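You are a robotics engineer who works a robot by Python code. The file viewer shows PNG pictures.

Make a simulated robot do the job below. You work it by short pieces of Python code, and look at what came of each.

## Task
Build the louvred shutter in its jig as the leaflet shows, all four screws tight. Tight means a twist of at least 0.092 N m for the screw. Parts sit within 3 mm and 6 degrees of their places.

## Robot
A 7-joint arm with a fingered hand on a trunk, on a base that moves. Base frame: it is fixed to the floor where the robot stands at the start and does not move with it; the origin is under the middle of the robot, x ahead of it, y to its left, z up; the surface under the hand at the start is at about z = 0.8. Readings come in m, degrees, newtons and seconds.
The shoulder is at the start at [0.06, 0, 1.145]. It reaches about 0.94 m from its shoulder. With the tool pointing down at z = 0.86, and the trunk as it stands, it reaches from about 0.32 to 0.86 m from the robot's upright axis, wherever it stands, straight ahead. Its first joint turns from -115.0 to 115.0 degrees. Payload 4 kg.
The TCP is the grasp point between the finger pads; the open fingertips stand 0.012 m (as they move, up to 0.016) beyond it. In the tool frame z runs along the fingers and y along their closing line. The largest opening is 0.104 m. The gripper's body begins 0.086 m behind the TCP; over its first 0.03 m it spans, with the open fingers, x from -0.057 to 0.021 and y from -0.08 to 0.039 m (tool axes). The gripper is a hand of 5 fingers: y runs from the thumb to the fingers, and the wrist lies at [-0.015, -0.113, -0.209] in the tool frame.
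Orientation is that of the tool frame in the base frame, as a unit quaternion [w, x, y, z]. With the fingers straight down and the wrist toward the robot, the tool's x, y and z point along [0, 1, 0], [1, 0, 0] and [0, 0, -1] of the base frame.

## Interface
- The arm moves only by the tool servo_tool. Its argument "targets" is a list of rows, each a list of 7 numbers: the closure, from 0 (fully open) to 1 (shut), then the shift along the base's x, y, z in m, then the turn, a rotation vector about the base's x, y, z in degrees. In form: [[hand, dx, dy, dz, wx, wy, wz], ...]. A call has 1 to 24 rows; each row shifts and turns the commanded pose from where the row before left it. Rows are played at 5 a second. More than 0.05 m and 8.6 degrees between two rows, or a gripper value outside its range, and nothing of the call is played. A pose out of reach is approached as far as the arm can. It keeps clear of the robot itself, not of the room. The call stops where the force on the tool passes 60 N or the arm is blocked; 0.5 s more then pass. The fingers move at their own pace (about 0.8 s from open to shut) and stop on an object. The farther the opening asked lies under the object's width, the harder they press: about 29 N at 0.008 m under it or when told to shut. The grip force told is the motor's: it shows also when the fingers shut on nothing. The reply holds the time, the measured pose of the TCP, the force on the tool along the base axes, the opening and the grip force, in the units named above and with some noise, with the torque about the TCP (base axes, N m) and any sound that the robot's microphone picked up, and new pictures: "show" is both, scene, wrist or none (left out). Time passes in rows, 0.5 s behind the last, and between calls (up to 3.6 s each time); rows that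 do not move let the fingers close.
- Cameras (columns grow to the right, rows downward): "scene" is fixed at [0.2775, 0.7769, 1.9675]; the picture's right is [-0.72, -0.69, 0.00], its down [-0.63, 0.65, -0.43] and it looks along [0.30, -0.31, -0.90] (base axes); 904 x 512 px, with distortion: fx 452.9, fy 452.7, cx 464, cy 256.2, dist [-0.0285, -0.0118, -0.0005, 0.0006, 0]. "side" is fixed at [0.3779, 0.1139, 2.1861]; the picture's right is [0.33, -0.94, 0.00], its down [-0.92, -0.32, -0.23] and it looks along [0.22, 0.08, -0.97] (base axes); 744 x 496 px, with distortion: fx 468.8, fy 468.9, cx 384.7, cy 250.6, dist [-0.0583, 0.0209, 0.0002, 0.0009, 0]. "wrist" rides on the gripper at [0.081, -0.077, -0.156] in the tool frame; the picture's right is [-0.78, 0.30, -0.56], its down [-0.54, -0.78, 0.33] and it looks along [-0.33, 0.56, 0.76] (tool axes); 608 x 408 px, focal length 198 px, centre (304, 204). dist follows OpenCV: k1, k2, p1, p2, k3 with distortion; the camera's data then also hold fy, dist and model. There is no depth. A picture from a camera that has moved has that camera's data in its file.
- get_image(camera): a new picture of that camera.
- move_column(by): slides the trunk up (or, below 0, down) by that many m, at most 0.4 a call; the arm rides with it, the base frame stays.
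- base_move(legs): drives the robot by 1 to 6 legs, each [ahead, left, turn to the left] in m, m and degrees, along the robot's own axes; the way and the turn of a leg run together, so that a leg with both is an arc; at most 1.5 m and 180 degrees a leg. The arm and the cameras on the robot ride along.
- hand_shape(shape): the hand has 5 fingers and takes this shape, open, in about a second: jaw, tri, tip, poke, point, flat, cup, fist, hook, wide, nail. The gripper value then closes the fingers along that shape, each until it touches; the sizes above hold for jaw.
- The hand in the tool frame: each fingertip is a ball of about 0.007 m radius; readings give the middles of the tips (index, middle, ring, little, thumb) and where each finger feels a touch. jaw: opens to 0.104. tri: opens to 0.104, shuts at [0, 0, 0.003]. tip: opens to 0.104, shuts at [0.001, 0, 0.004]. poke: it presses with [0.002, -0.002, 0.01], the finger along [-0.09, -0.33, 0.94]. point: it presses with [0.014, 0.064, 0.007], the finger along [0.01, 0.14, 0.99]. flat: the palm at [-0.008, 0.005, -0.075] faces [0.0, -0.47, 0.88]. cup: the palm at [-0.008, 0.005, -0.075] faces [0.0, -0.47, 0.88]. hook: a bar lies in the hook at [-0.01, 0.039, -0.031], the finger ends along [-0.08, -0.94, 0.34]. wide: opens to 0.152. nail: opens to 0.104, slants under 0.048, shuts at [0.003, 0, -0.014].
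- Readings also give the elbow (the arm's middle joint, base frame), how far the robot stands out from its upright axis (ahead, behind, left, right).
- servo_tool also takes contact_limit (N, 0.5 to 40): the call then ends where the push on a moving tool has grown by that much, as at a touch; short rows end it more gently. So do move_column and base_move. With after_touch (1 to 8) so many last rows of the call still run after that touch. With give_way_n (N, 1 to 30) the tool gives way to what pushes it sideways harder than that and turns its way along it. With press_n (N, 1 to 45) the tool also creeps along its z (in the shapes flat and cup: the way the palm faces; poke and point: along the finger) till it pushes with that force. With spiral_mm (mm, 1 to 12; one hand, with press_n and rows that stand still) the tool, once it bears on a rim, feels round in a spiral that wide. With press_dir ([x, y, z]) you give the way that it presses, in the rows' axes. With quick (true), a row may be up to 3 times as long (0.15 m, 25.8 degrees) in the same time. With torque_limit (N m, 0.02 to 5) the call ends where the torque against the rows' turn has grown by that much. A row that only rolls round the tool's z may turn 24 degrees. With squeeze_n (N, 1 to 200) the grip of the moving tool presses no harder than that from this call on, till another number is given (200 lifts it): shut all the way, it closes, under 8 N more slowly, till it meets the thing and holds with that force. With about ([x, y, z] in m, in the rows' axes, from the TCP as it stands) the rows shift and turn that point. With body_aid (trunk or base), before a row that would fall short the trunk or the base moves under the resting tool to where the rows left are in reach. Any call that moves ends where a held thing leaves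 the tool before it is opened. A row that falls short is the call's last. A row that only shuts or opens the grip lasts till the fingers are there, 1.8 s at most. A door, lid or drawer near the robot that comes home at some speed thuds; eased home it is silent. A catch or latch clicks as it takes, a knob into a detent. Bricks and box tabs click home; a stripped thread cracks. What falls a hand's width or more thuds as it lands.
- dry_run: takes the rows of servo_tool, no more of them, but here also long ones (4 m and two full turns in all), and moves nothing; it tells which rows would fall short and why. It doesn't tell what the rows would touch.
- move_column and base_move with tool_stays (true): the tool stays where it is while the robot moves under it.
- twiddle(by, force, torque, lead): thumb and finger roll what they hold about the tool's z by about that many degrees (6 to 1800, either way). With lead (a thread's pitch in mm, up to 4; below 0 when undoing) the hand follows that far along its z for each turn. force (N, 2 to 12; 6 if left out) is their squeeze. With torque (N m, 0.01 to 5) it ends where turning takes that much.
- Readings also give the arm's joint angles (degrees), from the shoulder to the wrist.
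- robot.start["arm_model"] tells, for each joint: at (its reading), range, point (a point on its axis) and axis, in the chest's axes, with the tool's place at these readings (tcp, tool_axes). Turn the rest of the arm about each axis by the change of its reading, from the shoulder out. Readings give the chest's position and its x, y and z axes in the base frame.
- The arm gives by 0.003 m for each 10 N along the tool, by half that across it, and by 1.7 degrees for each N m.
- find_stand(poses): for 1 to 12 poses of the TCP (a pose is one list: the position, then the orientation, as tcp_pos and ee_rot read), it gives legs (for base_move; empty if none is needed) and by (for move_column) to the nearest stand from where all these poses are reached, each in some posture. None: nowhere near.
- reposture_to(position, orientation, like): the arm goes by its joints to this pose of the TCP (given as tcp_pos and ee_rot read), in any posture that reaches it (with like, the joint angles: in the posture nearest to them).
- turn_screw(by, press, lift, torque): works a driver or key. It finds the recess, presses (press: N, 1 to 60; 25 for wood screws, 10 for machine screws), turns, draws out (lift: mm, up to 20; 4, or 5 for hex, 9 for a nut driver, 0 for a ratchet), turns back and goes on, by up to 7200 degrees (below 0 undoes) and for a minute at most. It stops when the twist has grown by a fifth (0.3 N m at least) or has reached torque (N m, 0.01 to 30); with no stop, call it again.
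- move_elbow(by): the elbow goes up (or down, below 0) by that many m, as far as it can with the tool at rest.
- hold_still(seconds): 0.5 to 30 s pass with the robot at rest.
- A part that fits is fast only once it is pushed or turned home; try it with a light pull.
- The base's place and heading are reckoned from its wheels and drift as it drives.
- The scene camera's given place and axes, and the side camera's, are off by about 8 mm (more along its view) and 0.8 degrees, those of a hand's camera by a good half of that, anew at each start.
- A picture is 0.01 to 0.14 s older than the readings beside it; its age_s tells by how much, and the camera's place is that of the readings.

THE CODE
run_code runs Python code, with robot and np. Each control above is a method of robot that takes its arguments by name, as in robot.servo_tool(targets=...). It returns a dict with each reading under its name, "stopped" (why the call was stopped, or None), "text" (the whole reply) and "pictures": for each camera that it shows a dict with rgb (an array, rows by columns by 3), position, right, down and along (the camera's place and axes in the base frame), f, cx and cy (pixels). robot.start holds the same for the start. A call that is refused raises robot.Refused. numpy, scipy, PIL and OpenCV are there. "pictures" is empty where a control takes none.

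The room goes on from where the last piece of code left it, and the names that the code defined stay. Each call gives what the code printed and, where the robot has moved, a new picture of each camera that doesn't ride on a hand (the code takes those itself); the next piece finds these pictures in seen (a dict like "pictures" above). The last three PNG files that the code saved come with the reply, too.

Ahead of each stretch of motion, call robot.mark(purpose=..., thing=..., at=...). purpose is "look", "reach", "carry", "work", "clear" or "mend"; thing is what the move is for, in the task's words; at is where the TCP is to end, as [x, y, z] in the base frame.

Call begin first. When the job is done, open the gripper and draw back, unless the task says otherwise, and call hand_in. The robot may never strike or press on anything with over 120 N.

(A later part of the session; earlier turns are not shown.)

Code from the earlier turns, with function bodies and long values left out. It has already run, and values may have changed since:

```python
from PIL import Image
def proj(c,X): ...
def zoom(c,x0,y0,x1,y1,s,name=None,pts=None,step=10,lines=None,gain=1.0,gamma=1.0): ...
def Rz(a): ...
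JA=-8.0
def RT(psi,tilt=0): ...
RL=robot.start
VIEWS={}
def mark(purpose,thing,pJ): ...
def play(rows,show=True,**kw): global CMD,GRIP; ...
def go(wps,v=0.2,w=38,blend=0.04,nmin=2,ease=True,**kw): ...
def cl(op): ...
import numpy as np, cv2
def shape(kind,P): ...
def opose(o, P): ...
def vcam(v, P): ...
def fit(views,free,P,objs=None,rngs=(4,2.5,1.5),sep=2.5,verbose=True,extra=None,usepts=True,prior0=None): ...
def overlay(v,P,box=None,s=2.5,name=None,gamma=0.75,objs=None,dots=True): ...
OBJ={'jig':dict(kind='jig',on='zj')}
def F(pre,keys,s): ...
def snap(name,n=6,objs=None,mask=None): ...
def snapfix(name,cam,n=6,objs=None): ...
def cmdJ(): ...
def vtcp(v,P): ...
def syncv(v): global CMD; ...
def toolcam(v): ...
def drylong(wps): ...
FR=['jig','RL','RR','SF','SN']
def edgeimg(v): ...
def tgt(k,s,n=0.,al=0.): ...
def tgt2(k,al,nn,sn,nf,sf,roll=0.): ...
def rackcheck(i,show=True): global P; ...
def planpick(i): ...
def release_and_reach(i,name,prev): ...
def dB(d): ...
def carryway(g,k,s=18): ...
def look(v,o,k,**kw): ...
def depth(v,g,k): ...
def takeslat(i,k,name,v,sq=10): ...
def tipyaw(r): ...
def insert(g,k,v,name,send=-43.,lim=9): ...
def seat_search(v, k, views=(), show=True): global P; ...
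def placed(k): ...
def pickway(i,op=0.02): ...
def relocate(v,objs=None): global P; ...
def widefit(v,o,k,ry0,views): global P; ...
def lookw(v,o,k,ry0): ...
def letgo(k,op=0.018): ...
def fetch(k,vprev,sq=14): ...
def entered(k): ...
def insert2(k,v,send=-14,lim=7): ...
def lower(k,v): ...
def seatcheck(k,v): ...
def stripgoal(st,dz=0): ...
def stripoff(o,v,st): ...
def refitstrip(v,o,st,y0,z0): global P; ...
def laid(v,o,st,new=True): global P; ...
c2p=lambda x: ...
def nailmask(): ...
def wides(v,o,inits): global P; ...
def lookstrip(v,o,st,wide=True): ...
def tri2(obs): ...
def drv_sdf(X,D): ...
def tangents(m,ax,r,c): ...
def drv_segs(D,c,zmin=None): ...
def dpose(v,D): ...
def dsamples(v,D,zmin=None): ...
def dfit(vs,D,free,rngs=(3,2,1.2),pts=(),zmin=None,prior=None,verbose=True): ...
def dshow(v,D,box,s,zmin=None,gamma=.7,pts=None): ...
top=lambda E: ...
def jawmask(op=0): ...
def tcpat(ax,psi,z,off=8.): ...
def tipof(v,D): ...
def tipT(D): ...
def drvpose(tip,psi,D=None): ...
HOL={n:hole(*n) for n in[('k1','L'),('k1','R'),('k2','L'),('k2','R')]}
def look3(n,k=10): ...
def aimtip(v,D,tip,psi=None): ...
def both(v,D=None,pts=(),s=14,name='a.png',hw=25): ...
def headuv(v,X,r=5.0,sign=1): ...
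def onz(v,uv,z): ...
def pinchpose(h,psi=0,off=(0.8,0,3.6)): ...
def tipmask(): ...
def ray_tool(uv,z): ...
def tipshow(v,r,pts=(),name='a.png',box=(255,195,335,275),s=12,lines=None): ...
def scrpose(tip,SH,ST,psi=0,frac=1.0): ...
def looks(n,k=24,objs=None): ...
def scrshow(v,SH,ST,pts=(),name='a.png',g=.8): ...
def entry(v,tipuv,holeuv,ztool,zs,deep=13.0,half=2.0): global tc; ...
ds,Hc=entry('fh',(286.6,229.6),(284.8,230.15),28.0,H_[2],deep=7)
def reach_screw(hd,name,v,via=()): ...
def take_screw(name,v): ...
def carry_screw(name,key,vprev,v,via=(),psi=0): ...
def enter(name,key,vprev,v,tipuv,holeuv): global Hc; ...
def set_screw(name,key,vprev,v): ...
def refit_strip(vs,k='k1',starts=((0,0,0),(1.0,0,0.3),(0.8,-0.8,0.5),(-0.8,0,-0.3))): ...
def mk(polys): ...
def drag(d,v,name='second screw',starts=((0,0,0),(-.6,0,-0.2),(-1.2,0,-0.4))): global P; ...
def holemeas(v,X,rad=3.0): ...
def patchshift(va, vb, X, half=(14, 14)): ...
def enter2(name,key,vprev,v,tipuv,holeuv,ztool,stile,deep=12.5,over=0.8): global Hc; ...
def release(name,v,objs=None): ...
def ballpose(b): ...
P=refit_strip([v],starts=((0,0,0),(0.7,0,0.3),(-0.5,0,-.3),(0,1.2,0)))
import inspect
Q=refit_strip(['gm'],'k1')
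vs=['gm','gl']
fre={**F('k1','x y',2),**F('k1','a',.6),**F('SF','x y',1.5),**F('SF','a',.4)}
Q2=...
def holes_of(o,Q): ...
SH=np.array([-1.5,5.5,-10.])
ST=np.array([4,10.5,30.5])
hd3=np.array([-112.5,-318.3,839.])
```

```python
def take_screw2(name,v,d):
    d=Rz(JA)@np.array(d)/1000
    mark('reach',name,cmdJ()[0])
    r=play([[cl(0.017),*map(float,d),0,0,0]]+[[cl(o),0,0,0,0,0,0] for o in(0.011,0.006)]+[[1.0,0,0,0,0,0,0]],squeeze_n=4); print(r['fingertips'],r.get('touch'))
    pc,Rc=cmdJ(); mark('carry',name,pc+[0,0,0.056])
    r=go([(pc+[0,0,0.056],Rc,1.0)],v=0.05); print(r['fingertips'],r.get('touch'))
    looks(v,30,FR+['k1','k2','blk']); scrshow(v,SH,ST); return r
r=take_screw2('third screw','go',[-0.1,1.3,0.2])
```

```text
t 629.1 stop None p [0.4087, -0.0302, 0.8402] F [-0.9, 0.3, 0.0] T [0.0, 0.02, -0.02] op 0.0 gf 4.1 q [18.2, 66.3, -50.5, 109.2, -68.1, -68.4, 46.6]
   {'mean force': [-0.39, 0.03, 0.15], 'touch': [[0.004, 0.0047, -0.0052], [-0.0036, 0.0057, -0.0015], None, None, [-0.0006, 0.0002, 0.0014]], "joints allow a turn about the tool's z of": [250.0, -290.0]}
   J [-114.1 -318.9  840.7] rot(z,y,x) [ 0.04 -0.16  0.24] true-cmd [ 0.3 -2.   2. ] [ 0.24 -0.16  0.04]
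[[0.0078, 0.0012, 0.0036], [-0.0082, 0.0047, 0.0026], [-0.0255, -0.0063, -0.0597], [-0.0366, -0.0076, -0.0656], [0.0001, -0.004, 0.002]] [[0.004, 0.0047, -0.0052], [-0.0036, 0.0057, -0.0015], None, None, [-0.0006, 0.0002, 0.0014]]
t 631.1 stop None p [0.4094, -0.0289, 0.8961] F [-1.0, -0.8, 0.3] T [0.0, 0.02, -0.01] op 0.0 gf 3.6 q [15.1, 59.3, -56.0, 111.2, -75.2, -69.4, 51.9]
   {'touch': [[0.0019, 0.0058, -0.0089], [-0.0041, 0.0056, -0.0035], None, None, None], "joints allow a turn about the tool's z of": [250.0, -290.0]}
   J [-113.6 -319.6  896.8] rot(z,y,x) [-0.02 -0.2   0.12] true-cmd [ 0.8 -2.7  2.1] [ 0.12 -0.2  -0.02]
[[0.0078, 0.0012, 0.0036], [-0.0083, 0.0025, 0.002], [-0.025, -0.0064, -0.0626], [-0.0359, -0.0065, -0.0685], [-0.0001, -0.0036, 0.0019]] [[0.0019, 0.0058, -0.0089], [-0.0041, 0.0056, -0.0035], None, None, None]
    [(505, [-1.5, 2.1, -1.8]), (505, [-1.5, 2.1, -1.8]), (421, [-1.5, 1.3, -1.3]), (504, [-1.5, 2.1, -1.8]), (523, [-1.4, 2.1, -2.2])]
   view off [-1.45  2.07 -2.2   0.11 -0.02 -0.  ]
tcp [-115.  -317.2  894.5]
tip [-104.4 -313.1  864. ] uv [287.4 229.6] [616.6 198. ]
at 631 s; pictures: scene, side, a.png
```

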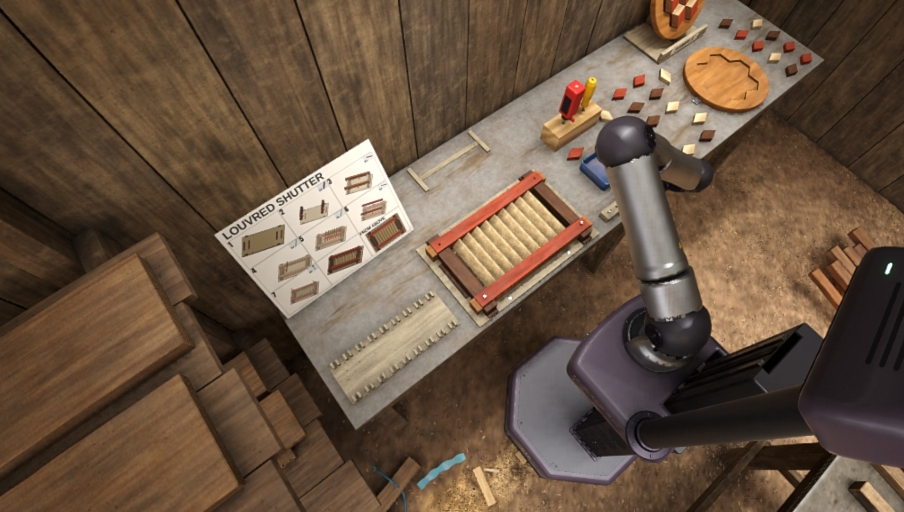

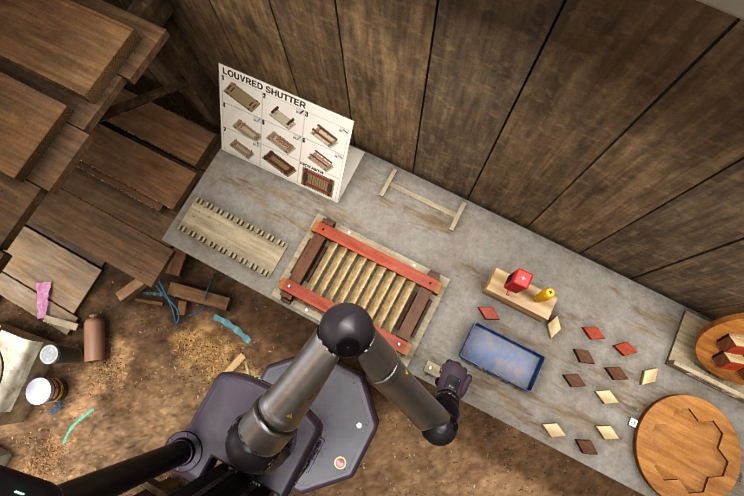

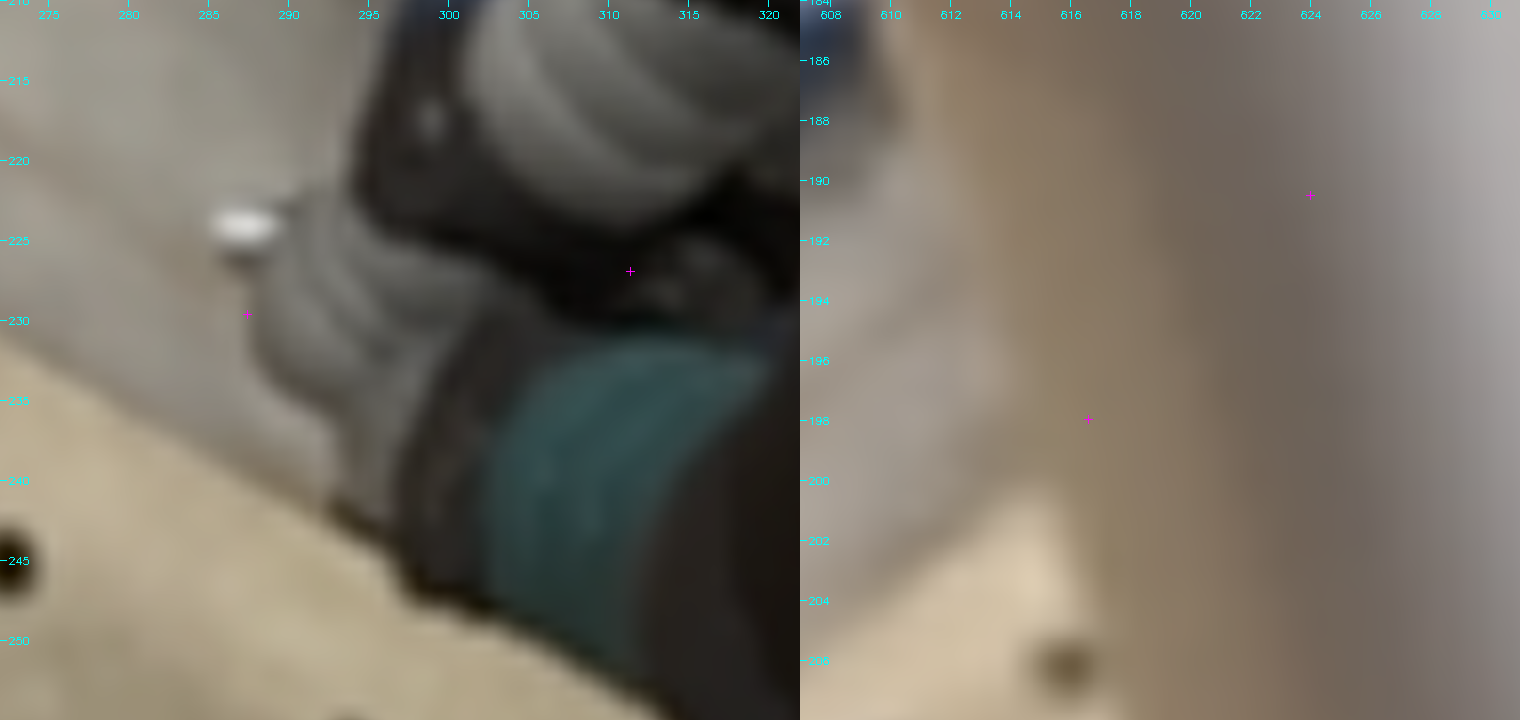

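```python
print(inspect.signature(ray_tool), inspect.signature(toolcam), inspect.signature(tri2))
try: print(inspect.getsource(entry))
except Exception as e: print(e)
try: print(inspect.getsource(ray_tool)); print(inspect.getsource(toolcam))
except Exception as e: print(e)
Image.fromarray(zoom(VIEWS['go'],278,210,328,245,26,step=2,gamma=.45)).save('a.png')
```

```text
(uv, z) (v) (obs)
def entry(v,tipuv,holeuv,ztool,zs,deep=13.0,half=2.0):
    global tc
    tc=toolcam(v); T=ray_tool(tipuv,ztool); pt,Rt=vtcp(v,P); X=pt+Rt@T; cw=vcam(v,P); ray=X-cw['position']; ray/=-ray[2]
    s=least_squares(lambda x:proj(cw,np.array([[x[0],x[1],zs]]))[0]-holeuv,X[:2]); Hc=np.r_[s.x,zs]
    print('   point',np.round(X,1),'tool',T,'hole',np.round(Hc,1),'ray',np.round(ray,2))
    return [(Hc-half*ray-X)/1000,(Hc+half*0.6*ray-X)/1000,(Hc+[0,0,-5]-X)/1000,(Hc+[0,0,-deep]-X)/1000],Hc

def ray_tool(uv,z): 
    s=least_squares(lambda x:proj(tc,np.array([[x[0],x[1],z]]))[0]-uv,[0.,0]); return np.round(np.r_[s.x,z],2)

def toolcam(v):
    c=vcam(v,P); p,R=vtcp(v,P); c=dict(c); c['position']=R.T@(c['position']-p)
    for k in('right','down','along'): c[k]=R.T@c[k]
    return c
at 631 s; pictures: a.png
```

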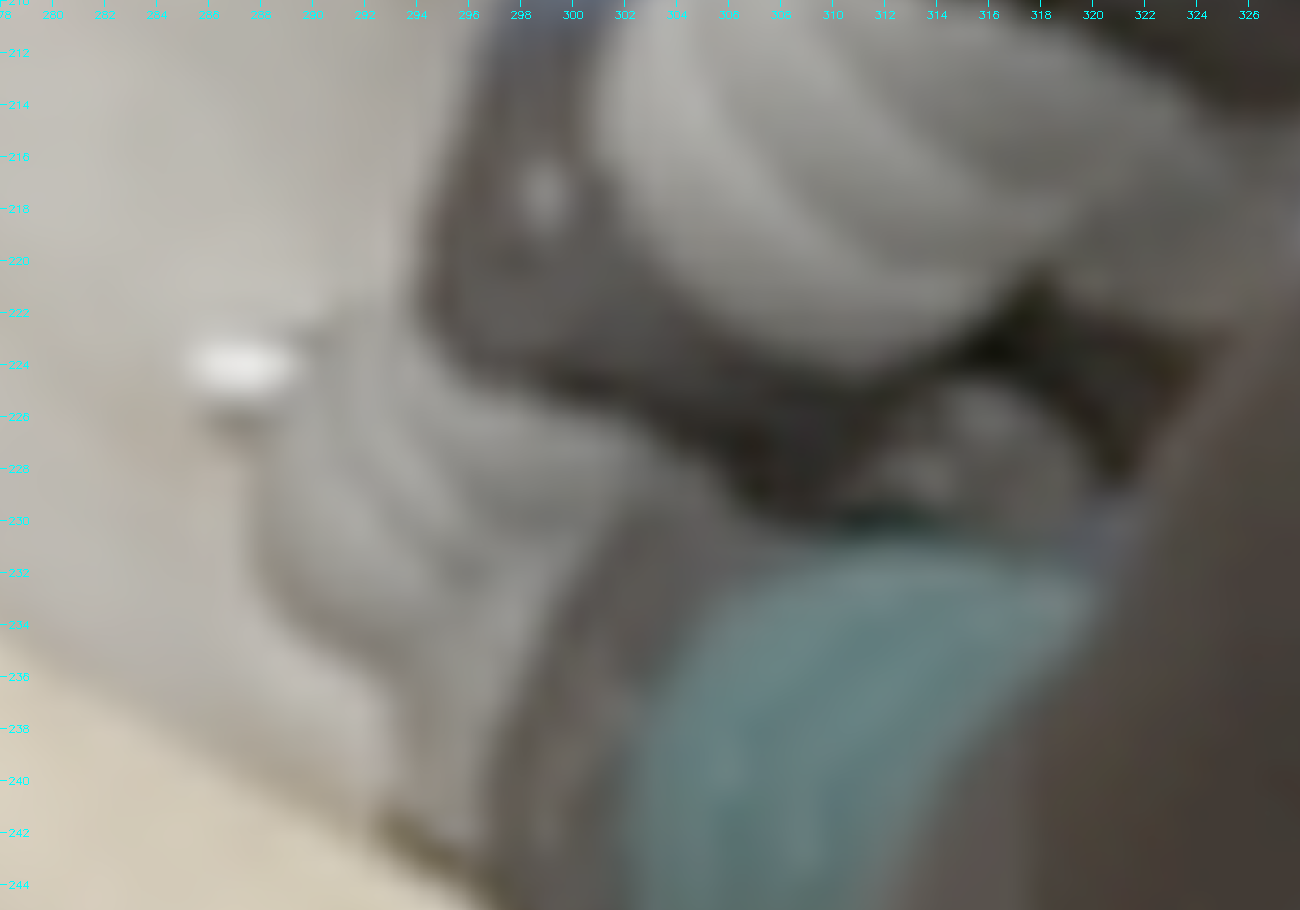

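```python
tc=toolcam('go')
for zh in(-14,-12,-10,-8,-6):
    h=ray_tool(np.array([315.7,228.7]),zh)
    best=min(np.arange(10,45,.1),key=lambda z:abs(np.linalg.norm(ray_tool(np.array([286.5,224.6]),z)-h)-40.4))
    t=ray_tool(np.array([286.5,224.6]),best); a=(t-h)/np.linalg.norm(t-h)
    at=lambda z:h+a*(z-h[2])/a[2]
    print(h,t,'slant',round(np.degrees(np.arccos(a[2])),1),'at z=3',np.round(at(3),1),'at -3.5',np.round(at(-3.5),1))
print(RL['fingertips'],RL.get('touch'))
```

```text
[ -4.25   4.   -14.  ] [10.05 11.29 23.1 ] slant 23.4 at z=3 [2.3 7.3 3. ] at -3.5 [-0.2  6.1 -3.5]
[ -5.41   5.22 -12.  ] [ 9.37 12.24 24.9 ] slant 23.9 at z=3 [0.6 8.1 3. ] at -3.5 [-2.   6.8 -3.5]
[ -6.58   6.45 -10.  ] [ 8.64 13.24 26.8 ] slant 24.4 at z=3 [-1.2  8.8  3. ] at -3.5 [-3.9  7.6 -3.5]
[-7.74  7.68 -8.  ] [ 7.92 14.24 28.7 ] slant 24.8 at z=3 [-3.   9.6  3. ] at -3.5 [-5.8  8.5 -3.5]
[-8.9   8.91 -6.  ] [ 7.24 15.19 30.5 ] slant 25.4 at z=3 [-4.9 10.5  3. ] at -3.5 [-7.8  9.3 -3.5]
[[0.0078, 0.0012, 0.0036], [-0.0083, 0.0025, 0.002], [-0.025, -0.0064, -0.0626], [-0.0359, -0.0065, -0.0685], [-0.0001, -0.0036, 0.0019]] [[0.0019, 0.0058, -0.0089], [-0.0041, 0.0056, -0.0035], None, None, None]
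at 631 s; pictures: none, as the robot has not moved
```

```python
ks=[k for k in VIEWS if not k.endswith(('S','D'))][-40:]
for k in ks:
    rd=VIEWS[k].get('rd',{}); print(k,rd.get('time'),rd.get('shape'),rd.get('opening'),rd.get('touch'), (rd.get('fingertips') or [None]*5)[0:2])
```

```text
fb 472.3 tip 0.025 None [[0.0024, 0.0111, 0.0022], [-0.0086, -0.0033, -0.0491]]
fc 474.3 tip 0.0017 [[0.0041, 0.0026, 0.002], None, None, None, [0.0042, -0.0021, -0.0003]] [[0.0008, 0.0072, 0.0033], [-0.0091, -0.0037, -0.052]]
fd 476.1 tip 0.0281 None [[0.0003, 0.0192, 0.0039], [-0.0091, -0.0042, -0.0475]]
fe 480.8 tri 0.0275 None [[0.0083, 0.0204, 0.0046], [-0.0098, 0.0205, 0.0043]]
ff 483.8 tri 0.0 [[0.0037, 0.0038, -0.0028], [-0.0044, 0.0054, -0.0005], None, None, [-0.0015, 0.0007, 0.0017]] [[0.0082, 0.0032, 0.0029], [-0.0095, 0.0054, 0.0044]]
fg 486.0 tri 0.0 [None, [-0.0031, 0.006, -0.001], None, None, None] [[0.0082, 0.0032, 0.0029], [-0.0093, 0.0044, 0.0035]]
fh 489.5 tri 0.0 [None, [-0.0033, 0.0063, -0.0021], None, None, None] [[0.0082, 0.0032, 0.0029], [-0.0093, 0.0044, 0.0035]]
fi 491.5 tri 0.0 [[0.0041, 0.0034, 0.0031], [-0.0046, 0.0057, -0.0035], None, None, None] [[0.0082, 0.0032, 0.0029], [-0.0093, 0.0044, 0.0035]]
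fj 493.1 tri 0.0 [None, [-0.0043, 0.0068, -0.0021], None, None, None] [[0.0086, 0.0014, 0.0026], [-0.0093, 0.0044, 0.0035]]
fk 496.1 tri 0.0263 None [[0.0089, 0.0205, 0.0043], [-0.0091, 0.0206, 0.004]]
fl 498.5 tri 0.0262 None [[0.0089, 0.0205, 0.0043], [-0.0091, 0.0206, 0.004]]
fm 504.0 tri 0.0 None [[0.0082, 0.002, 0.0031], [-0.0086, 0.0041, 0.0019]]
fn 507.1 tri 0.0 None [[0.0082, 0.002, 0.0031], [-0.0086, 0.0041, 0.0019]]
fo 509.1 tri 0.0 None [[0.0082, 0.002, 0.0031], [-0.0086, 0.0041, 0.0019]]
fp 513.1 tri 0.0268 None [[0.0074, 0.0202, 0.0041], [-0.0092, 0.02, 0.0037]]
fq 514.8 tri 0.0462 None [[0.0077, 0.0301, 0.004], [-0.0091, 0.0307, 0.0046]]
fr 518.2 tri 0.0003 None [[0.0085, 0.0031, 0.0036], [-0.0094, 0.0028, 0.0041]]
fs 519.5 tri 0.0003 [None, [-0.0032, 0.0019, 0.0021], None, None, None] [[0.0091, 0.0025, 0.0045], [-0.0084, 0.0025, 0.0044]]
ft 520.5 tri 0.0003 [None, [-0.004, 0.003, 0.0012], None, None, None] [[0.0081, 0.0012, 0.0039], [-0.0086, 0.0028, 0.0041]]
fu 522.7 tri 0.0003 None [[0.0081, 0.0012, 0.0039], [-0.0086, 0.0028, 0.0041]]
fv 524.4 tri 0.0003 [[0.0009, 0.0013, -0.0129], None, None, None, None] [[0.0081, 0.0012, 0.0039], [-0.0082, 0.0026, 0.0043]]
fw 546.2 tri 0.0003 None [[0.007, 0.002, 0.0044], [-0.0093, 0.0038, 0.0043]]
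fx 549.6 tri 0.0003 None [[0.007, 0.002, 0.0044], [-0.0093, 0.0038, 0.0043]]
fy 551.0 tri 0.0003 None [[0.007, 0.002, 0.0044], [-0.0093, 0.0038, 0.0043]]
fz 552.9 tri 0.0003 None [[0.007, 0.002, 0.0044], [-0.0093, 0.0038, 0.0043]]
ga 552.9 tri 0.0003 None [[0.007, 0.002, 0.0044], [-0.0093, 0.0038, 0.0043]]
gb 583.4 tri 0.0003 None [[0.007, 0.002, 0.0044], [-0.0093, 0.0038, 0.0043]]
gc 585.8 tri 0.0003 None [[0.007, 0.002, 0.0044], [-0.0093, 0.0038, 0.0043]]
gd 595.5 tri 0.0328 None [[0.009, 0.0235, 0.0041], [-0.0089, 0.0226, 0.0038]]
ge 600.1 tri 0.0 None [[0.0091, 0.0049, 0.0036], [-0.009, 0.0056, 0.0035]]
gf 603.1 tri 0.0 None [[0.0082, 0.0038, 0.004], [-0.0089, 0.0049, 0.0029]]
gg 606.8 tri 0.0 None [[0.0082, 0.0038, 0.004], [-0.0095, 0.0043, 0.0026]]
gh 608.9 tri 0.0 None [[0.0082, 0.0038, 0.004], [-0.0095, 0.0043, 0.0026]]
gi 612.2 tri 0.0 [[0.0087, 0.0035, 0.0067], None, None, None, None] [[0.0074, 0.0042, 0.0043], [-0.0095, 0.0043, 0.0026]]
gj 614.5 tri 0.0329 [[0.0129, 0.0268, 0.0121], None, None, None, None] [[0.0093, 0.026, 0.004], [-0.0086, 0.0228, 0.0038]]
gk 617.2 tri 0.0596 None [[0.0087, 0.0368, 0.0038], [-0.0092, 0.0367, 0.0039]]
gl 619.6 tri 0.0619 [[0.0079, 0.0328, 0.0052], [-0.0084, 0.0324, 0.0048], None, None, None] [[0.0085, 0.0392, 0.004], [-0.0085, 0.0392, 0.0033]]
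gm 621.5 tri 0.0602 None [[0.0093, 0.0375, 0.0045], [-0.0088, 0.0376, 0.0037]]
gn 626.2 tri 0.0268 None [[0.0089, 0.0202, 0.0044], [-0.0093, 0.0199, 0.0033]]
go 631.1 tri 0.0 [[0.0019, 0.0058, -0.0089], [-0.0041, 0.0056, -0.0035], None, None, None] [[0.0078, 0.0012, 0.0036], [-0.0083, 0.0025, 0.002]]
at 631 s; pictures: none, as the robot has not moved
```

```python
ims=[zoom(VIEWS[k],280,215,325,240,16,step=5,gamma=.45) for k in('fg','fm','gf','gg','gc','go')]
Image.fromarray(np.vstack([np.hstack(ims[0:2]),np.hstack(ims[2:4]),np.hstack(ims[4:6])])).save('a.png')
```

```text
at 631 s; pictures: a.png
```

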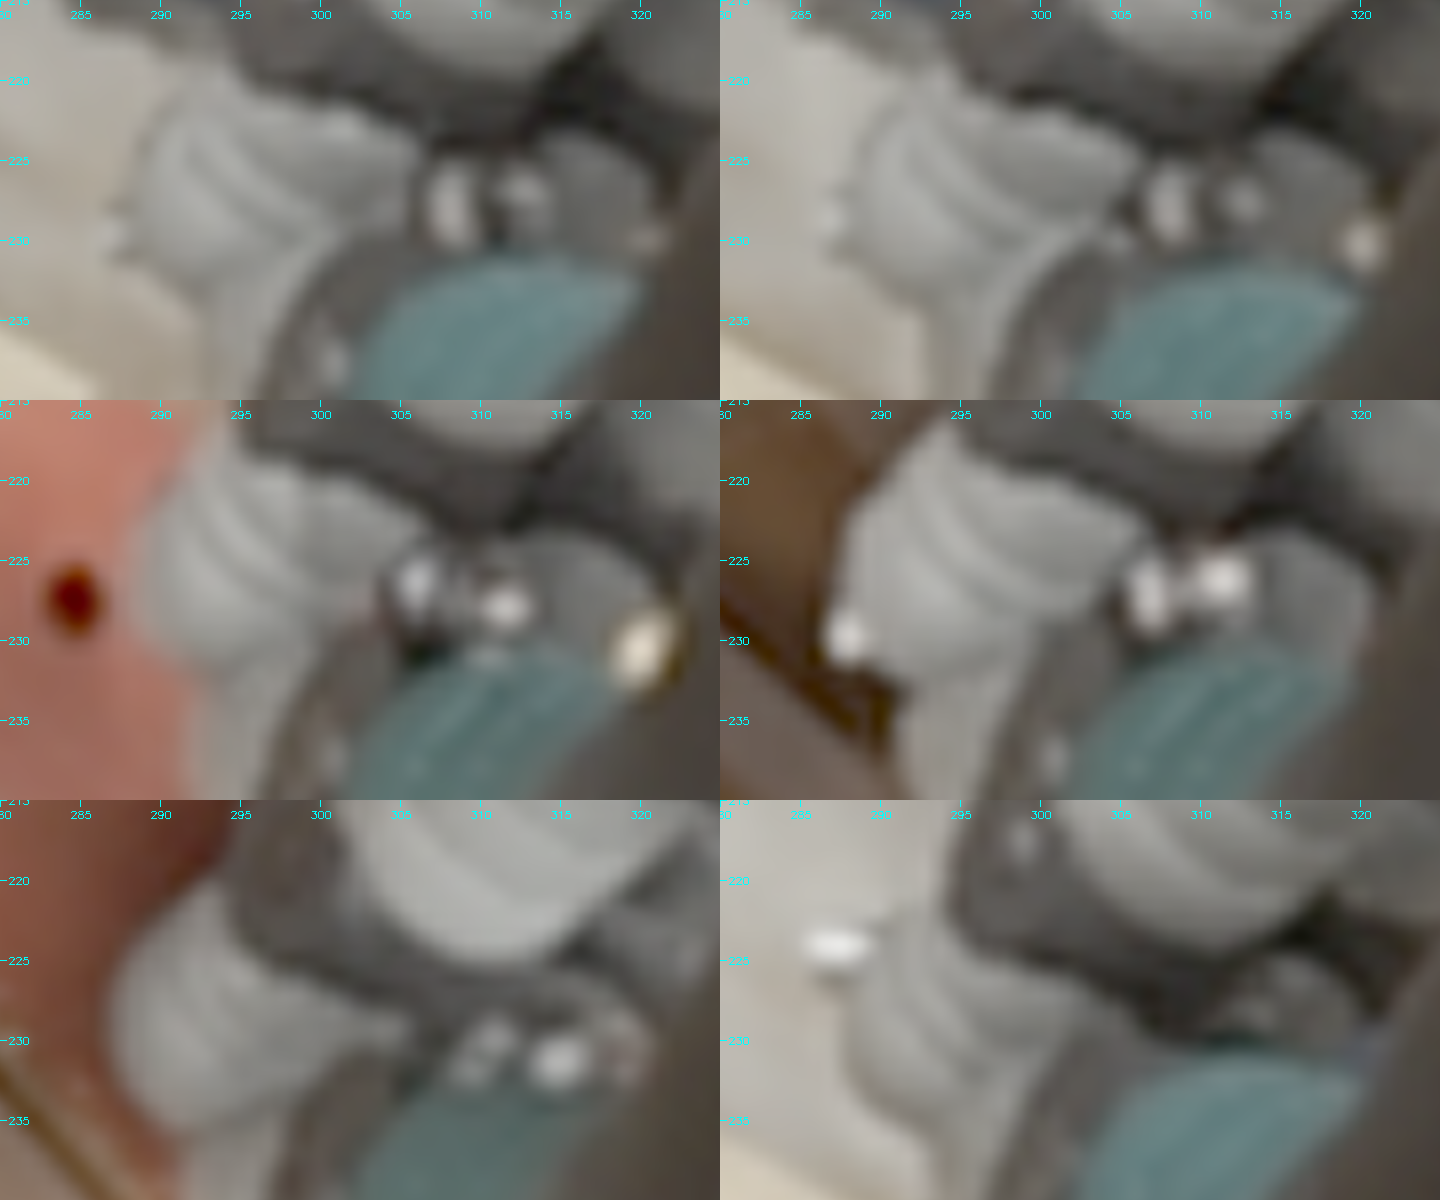

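```python
tc=toolcam('go')
for huv in([310,227],[309.5,227.5]):
  for zh in(-11,-10,-9):
    h=ray_tool(np.array(huv,float),zh)
    best=min(np.arange(15,40,.1),key=lambda z:abs(np.linalg.norm(ray_tool(np.array([286.5,224.6]),z)-h)-40.4))
    t=ray_tool(np.array([286.5,224.6]),best); a=(t-h)/np.linalg.norm(t-h)
    at=lambda z:h+a*(z-h[2])/a[2]
    dist=lambda c:np.linalg.norm(np.cross(np.array(c)-h,a))
    print(h,t,'slant',round(np.degrees(np.arccos(a[2])),1),'d index',round(dist([7.8,1.2,3.6]),1),'d mid',round(dist([-8.3,2.5,2]),1))
SH=np.array([-0.8,5.6,-10.]); ST=ray_tool(np.array([286.5,224.6]),28.6); print(ST)
for psi in(0,12,20):
    p2,R2=scrpose(HOL[('k1','L')]+[0,0,7],SH,ST,psi); p1,R1=scrpose(np.array([0,-60,893.]),SH,ST,psi,0.6)
    print(psi,drylong([(p1,R1),(p2,R2),(p2-[0,0,0.025],R2)])['text'][:260])
```

```text
[  0.4    4.03 -11.  ] [ 8.41 13.55 27.4 ] slant 18.0 d index 7.8 d mid 11.9
[ -0.14   4.63 -10.  ] [ 8.03 14.08 28.4 ] slant 18.0 d index 8.4 d mid 11.4
[-0.68  5.23 -9.  ] [ 7.65 14.61 29.4 ] slant 18.1 d index 9.1 d mid 10.9
[  0.73   3.28 -11.  ] [ 8.45 13.5  27.3 ] slant 18.5 d index 7.2 d mid 12.0
[  0.2    3.88 -10.  ] [ 8.07 14.03 28.3 ] slant 18.5 d index 7.9 d mid 11.4
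[-0.34  4.47 -9.  ] [ 7.69 14.55 29.3 ] slant 18.6 d index 8.6 d mid 10.9
[ 7.96 14.19 28.6 ]
0 every row is in reach
fingertips at the last pose, as now bent (base frame): [[0.675, 0.438, 0.863], [0.676, 0.422, 0.867], [0.68, 0.419, 0.935], [0.681, 0.409, 0.943], [0.671, 0.431, 0.868]]
12 every row is in reach
fingertips at the last pose, as now bent (base frame): [[0.674, 0.436, 0.863], [0.678, 0.421, 0.867], [0.683, 0.419, 0.935], [0.685, 0.409, 0.943], [0.671, 0.428, 0.868]]
20 every row is in reach
fingertips at the last pose, as now bent (base frame): [[0.673, 0.435, 0.863], [0.679, 0.42, 0.867], [0.685, 0.419, 0.935], [0.688, 0.41, 0.943], [0.672, 0.427, 0.868]]
at 631 s; pictures: scene, side
```

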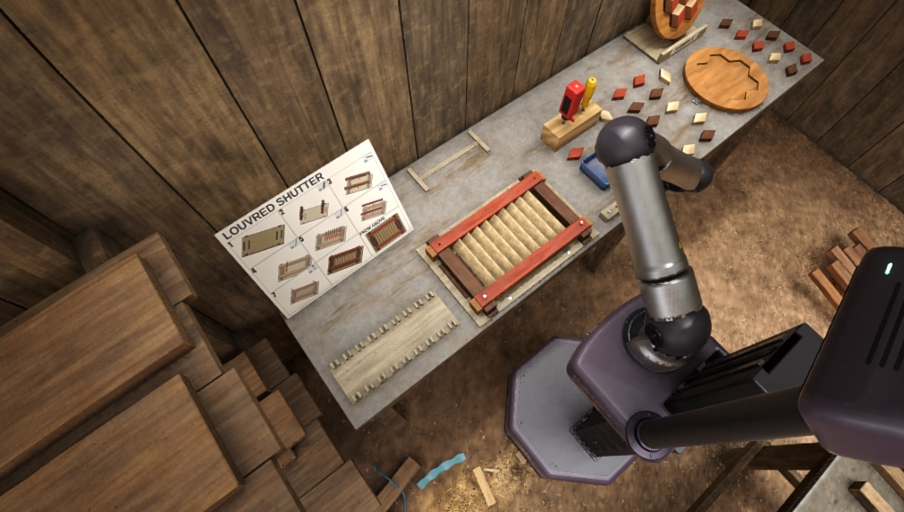

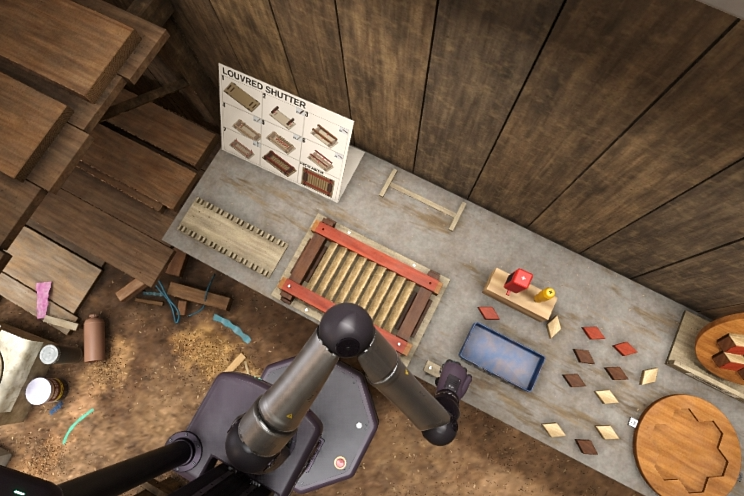

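```python
SH=np.array([-1.5,5.8,-8.5]); ST=ray_tool(np.array([286.5,224.6]),30.0); print(ST,np.linalg.norm(ST-SH))
r=carry_screw('third screw',('k1','L'),'go','gp',via=[(np.array([-75,-255,882.]),0.25)],psi=5)
```

```text
[ 7.43 14.92 30.  ] 40.56068663126895
   seen-cmd [-0.61 -0.32 -0.22] [ 0.22 -0.22 -0.02]
every row is in reach
fingertips at the last pose, as now bent (base frame): [[0.675, 0.438, 0.865], [0.677, 0.423, 0.869], [0.683, 0.42, 0.936], [0.684, 0.411, 0.944], [0.672, 0.431, 0.869]]
t 635.8 stop None p [0.6749, 0.4321, 0.8967] F [0.3, -0.6, -0.3] T [-0.01, -0.01, 0.0] op 0.0 gf 4.4 q [-62.5, 70.1, -63.9, 89.0, -114.5, -39.2, 155.3]
   {"joints allow a turn about the tool's z of": [10.0, -140.0]}
   J [ 91.5 172.3 897.3] rot(z,y,x) [  6.19  11.83 -14.13] true-cmd [ 1.3 -1.5  3.4] [-0.06 -0.06 -0.27]
[[0.0087, 0.0012, 0.0033], [-0.0083, 0.0025, 0.002], [-0.025, -0.0064, -0.0626], [-0.0359, -0.0065, -0.0685], [-0.0001, -0.0036, 0.0019]] None
    [(562, [-0.1, 2.8, -1.8]), (560, [-0.1, 2.8, -1.8]), (291, [-0.2, -0.5, -1.6]), (551, [-0.2, 2.3, -1.2]), (533, [-0.1, 2.1, -1.3])]
   view off [-0.14  2.82 -1.76  0.    0.07  0.15]
tcp [ 91.5 175.3 895.5]
tip [ 99.  176.2 862. ] uv [286.5 224.6] [437.9 242.3]
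hole uv [[282.53496317 225.79683736]]
at 636 s; pictures: scene, side, a.png
```

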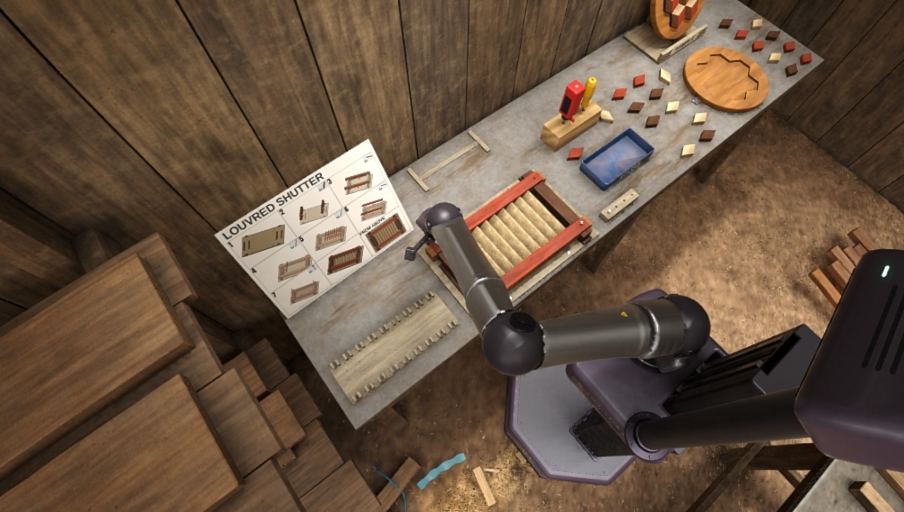

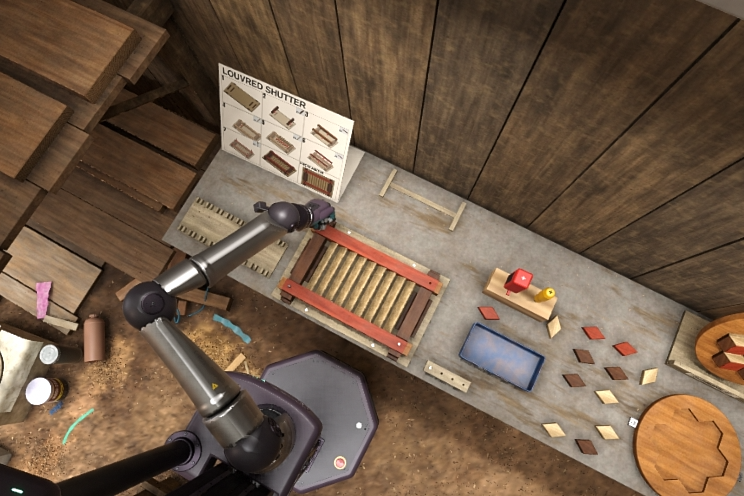

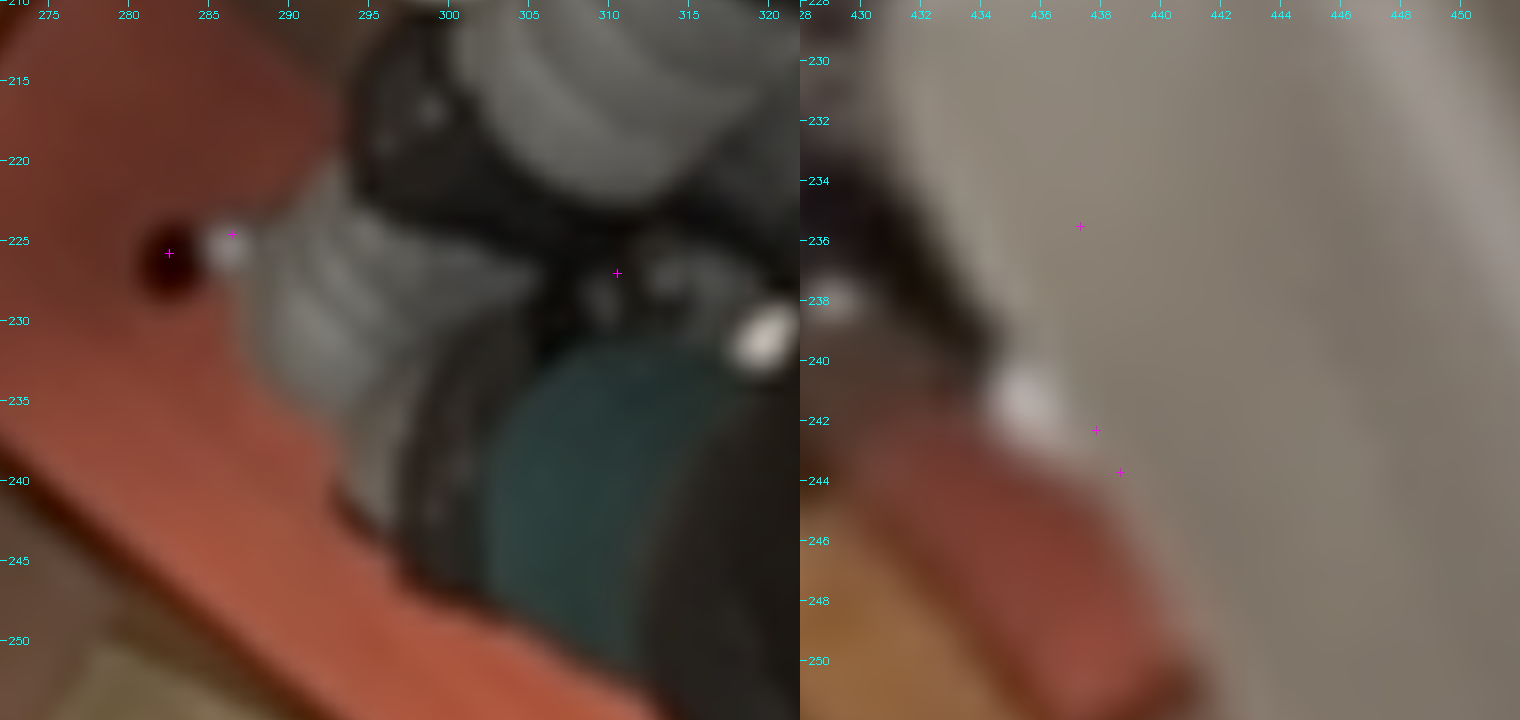

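```python
Image.fromarray(np.hstack([zoom(VIEWS['gp'],276,218,296,234,40,step=1,gamma=.6),zoom(VIEWS['go'],276,218,296,234,40,step=1,gamma=1.)])).save('a.png')
overlay('gp',P,box=(225,170,345,290),s=8,name='b.png',objs=FR+['k1'])
tc=toolcam('gp'); pt,Rt=vtcp('gp',P); print('axis in J',Rt@(ST-SH)/np.linalg.norm(ST-SH))
print(holemeas('gp',HOL[('k1','L')]))
```

```text
axis in J [-0.00012748 -0.00095898 -0.99999953]
(array([ 97.68417964, 174.2493495 ]), np.float64(5.190544168639358))
at 636 s; pictures: a.png, b.png
```

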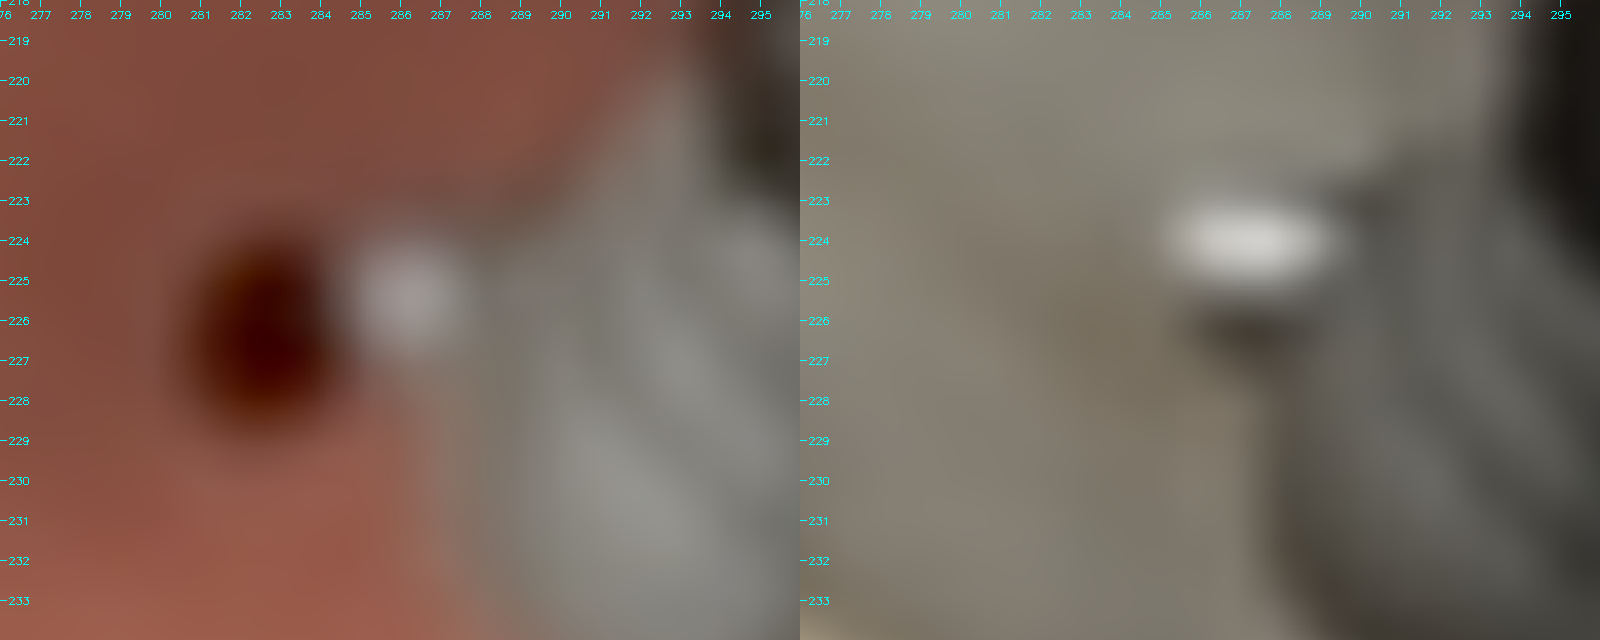

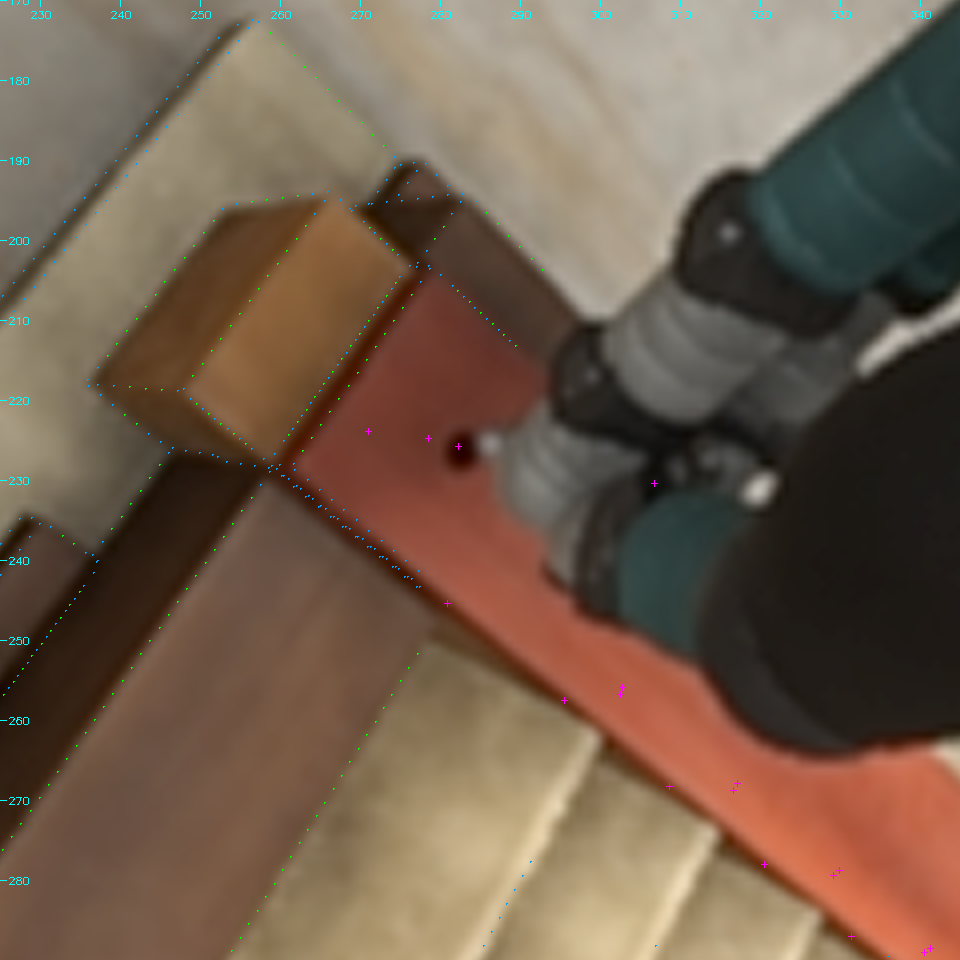

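```python
r=enter2('third screw',('k1','L'),'gp','gq',np.array([286.3,225.2]),np.array([282.7,226.3]),30.0,np.array([98.2,175.1]),deep=15,over=0.4)
```

```text
point [ 98.3 176.1 862.2] tool [ 7.4  14.14 30.  ] hole [ 97.5 174.2 853.4] ray [ 0.35 -0.59 -1.  ]
   offset to stile hole [0.72 0.94 0.  ]
t 639.5 stop None p [0.6756, 0.4303, 0.873] F [-0.3, 0.7, 0.5] T [-0.01, 0.0, 0.0] op 0.0 gf 4.1 q [-61.6, 72.1, -61.9, 88.7, -112.4, -37.0, 154.3]
   {"joints allow a turn about the tool's z of": [10.0, -140.0]}
   J [ 92.1 170.9 873.1] rot(z,y,x) [  6.37  11.78 -14.13] true-cmd [ 1.8 -2.   3. ] [-0.02 -0.06 -0.09]
[[0.0079, 0.0022, 0.0043], [-0.0075, 0.0024, 0.0034], [-0.025, -0.0064, -0.0626], [-0.0359, -0.0065, -0.0685], [-0.0001, -0.0036, 0.0019]] None
    [(282, [-0.5, -0.0, -1.0]), (524, [-0.5, 3.4, -1.3]), (294, [-0.5, -0.1, -1.1]), (294, [-0.5, -0.1, -1.1]), (294, [-0.5, -0.1, -1.1])]
   view off [-0.49  3.43 -1.28 -0.    0.07  0.03]
[ 91.49065562 174.33869809 871.79754133]
at 639 s; pictures: scene, side, a.png
```

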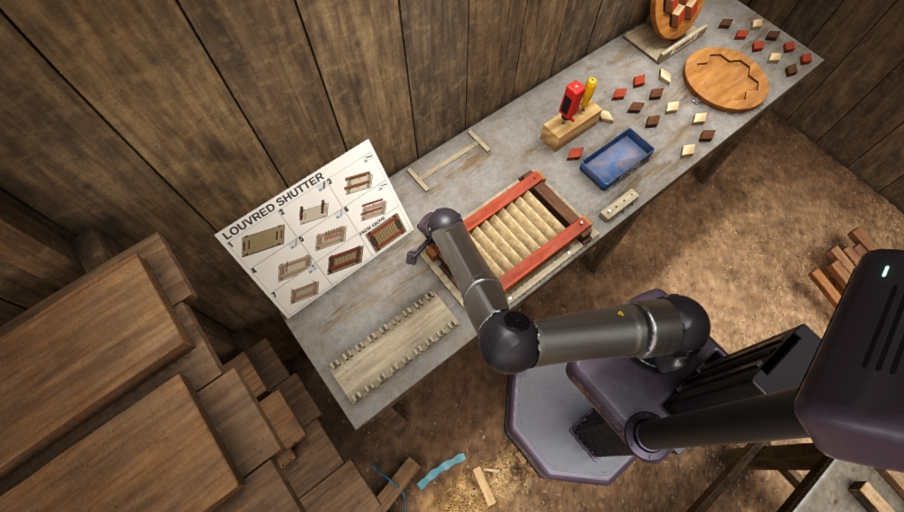

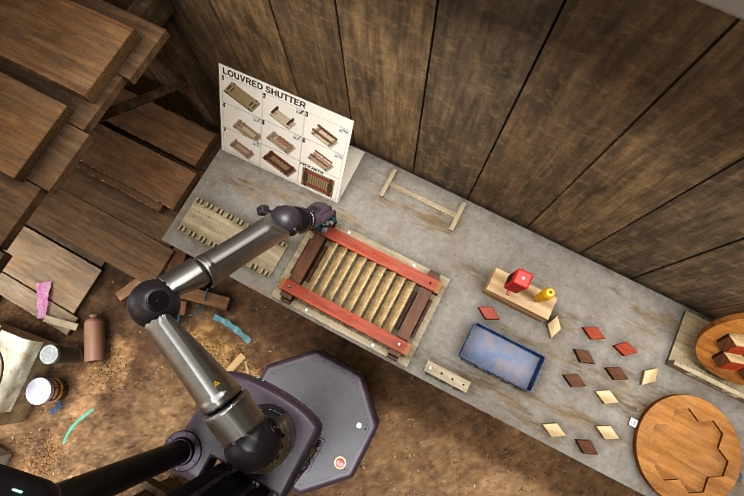

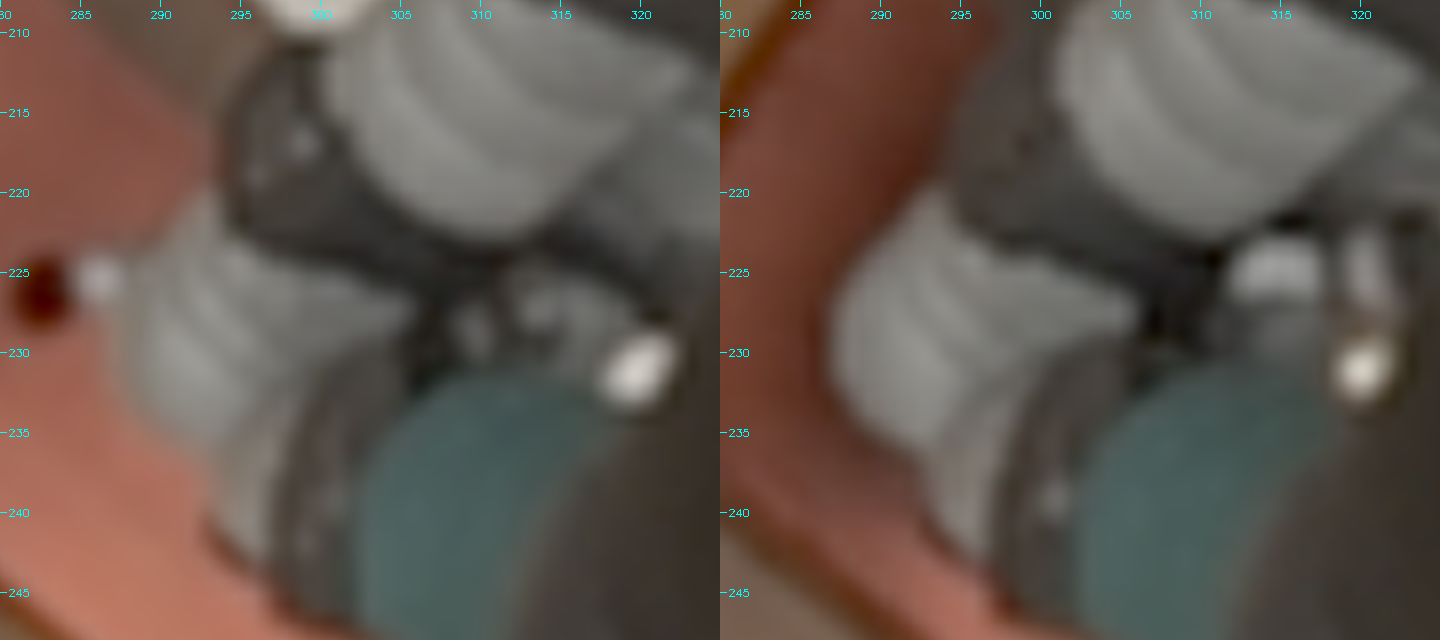

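```python
c=snap('gr',30,mask=tipmask()); relocate('gr',FR+['k1','k2']); s=snapfix('grS','scene',20); s['tcpview']='gr'; d=snapfix('grD','side',20); d['tcpview']='gr'
cw=vcam('gr',P); pts=np.array([Hc+[0,0,z] for z in(0,10,20,25.4,32.6,40.4)]); print(np.round(proj(cw,pts),1))
A=zoom(VIEWS['gr'],280,208,340,245,24,step=5,gamma=.55,pts=proj(cw,pts)); Image.fromarray(A).save('a.png')
overlay('gr',P,box=(245,180,345,280),s=10,name='b.png',objs=FR+['k1'])
print(RL['fingertips'])
```

```text
[(281, [-0.5, 0.0, -1.0]), (528, [-0.5, 3.4, -1.3]), (295, [-0.5, -0.1, -1.1]), (295, [-0.5, -0.1, -1.1]), (295, [-0.5, -0.1, -1.0])]
   view off [-0.48  3.43 -1.27 -0.    0.07  0.03]
[[294.5 227.2]
 [300.4 227.9]
 [306.7 228.6]
 [310.4 229.1]
 [315.5 229.6]
 [321.4 230.3]]
[[0.0079, 0.0022, 0.0043], [-0.0075, 0.0024, 0.0034], [-0.025, -0.0064, -0.0626], [-0.0359, -0.0065, -0.0685], [-0.0001, -0.0036, 0.0019]]
at 639 s; pictures: a.png, b.png
```

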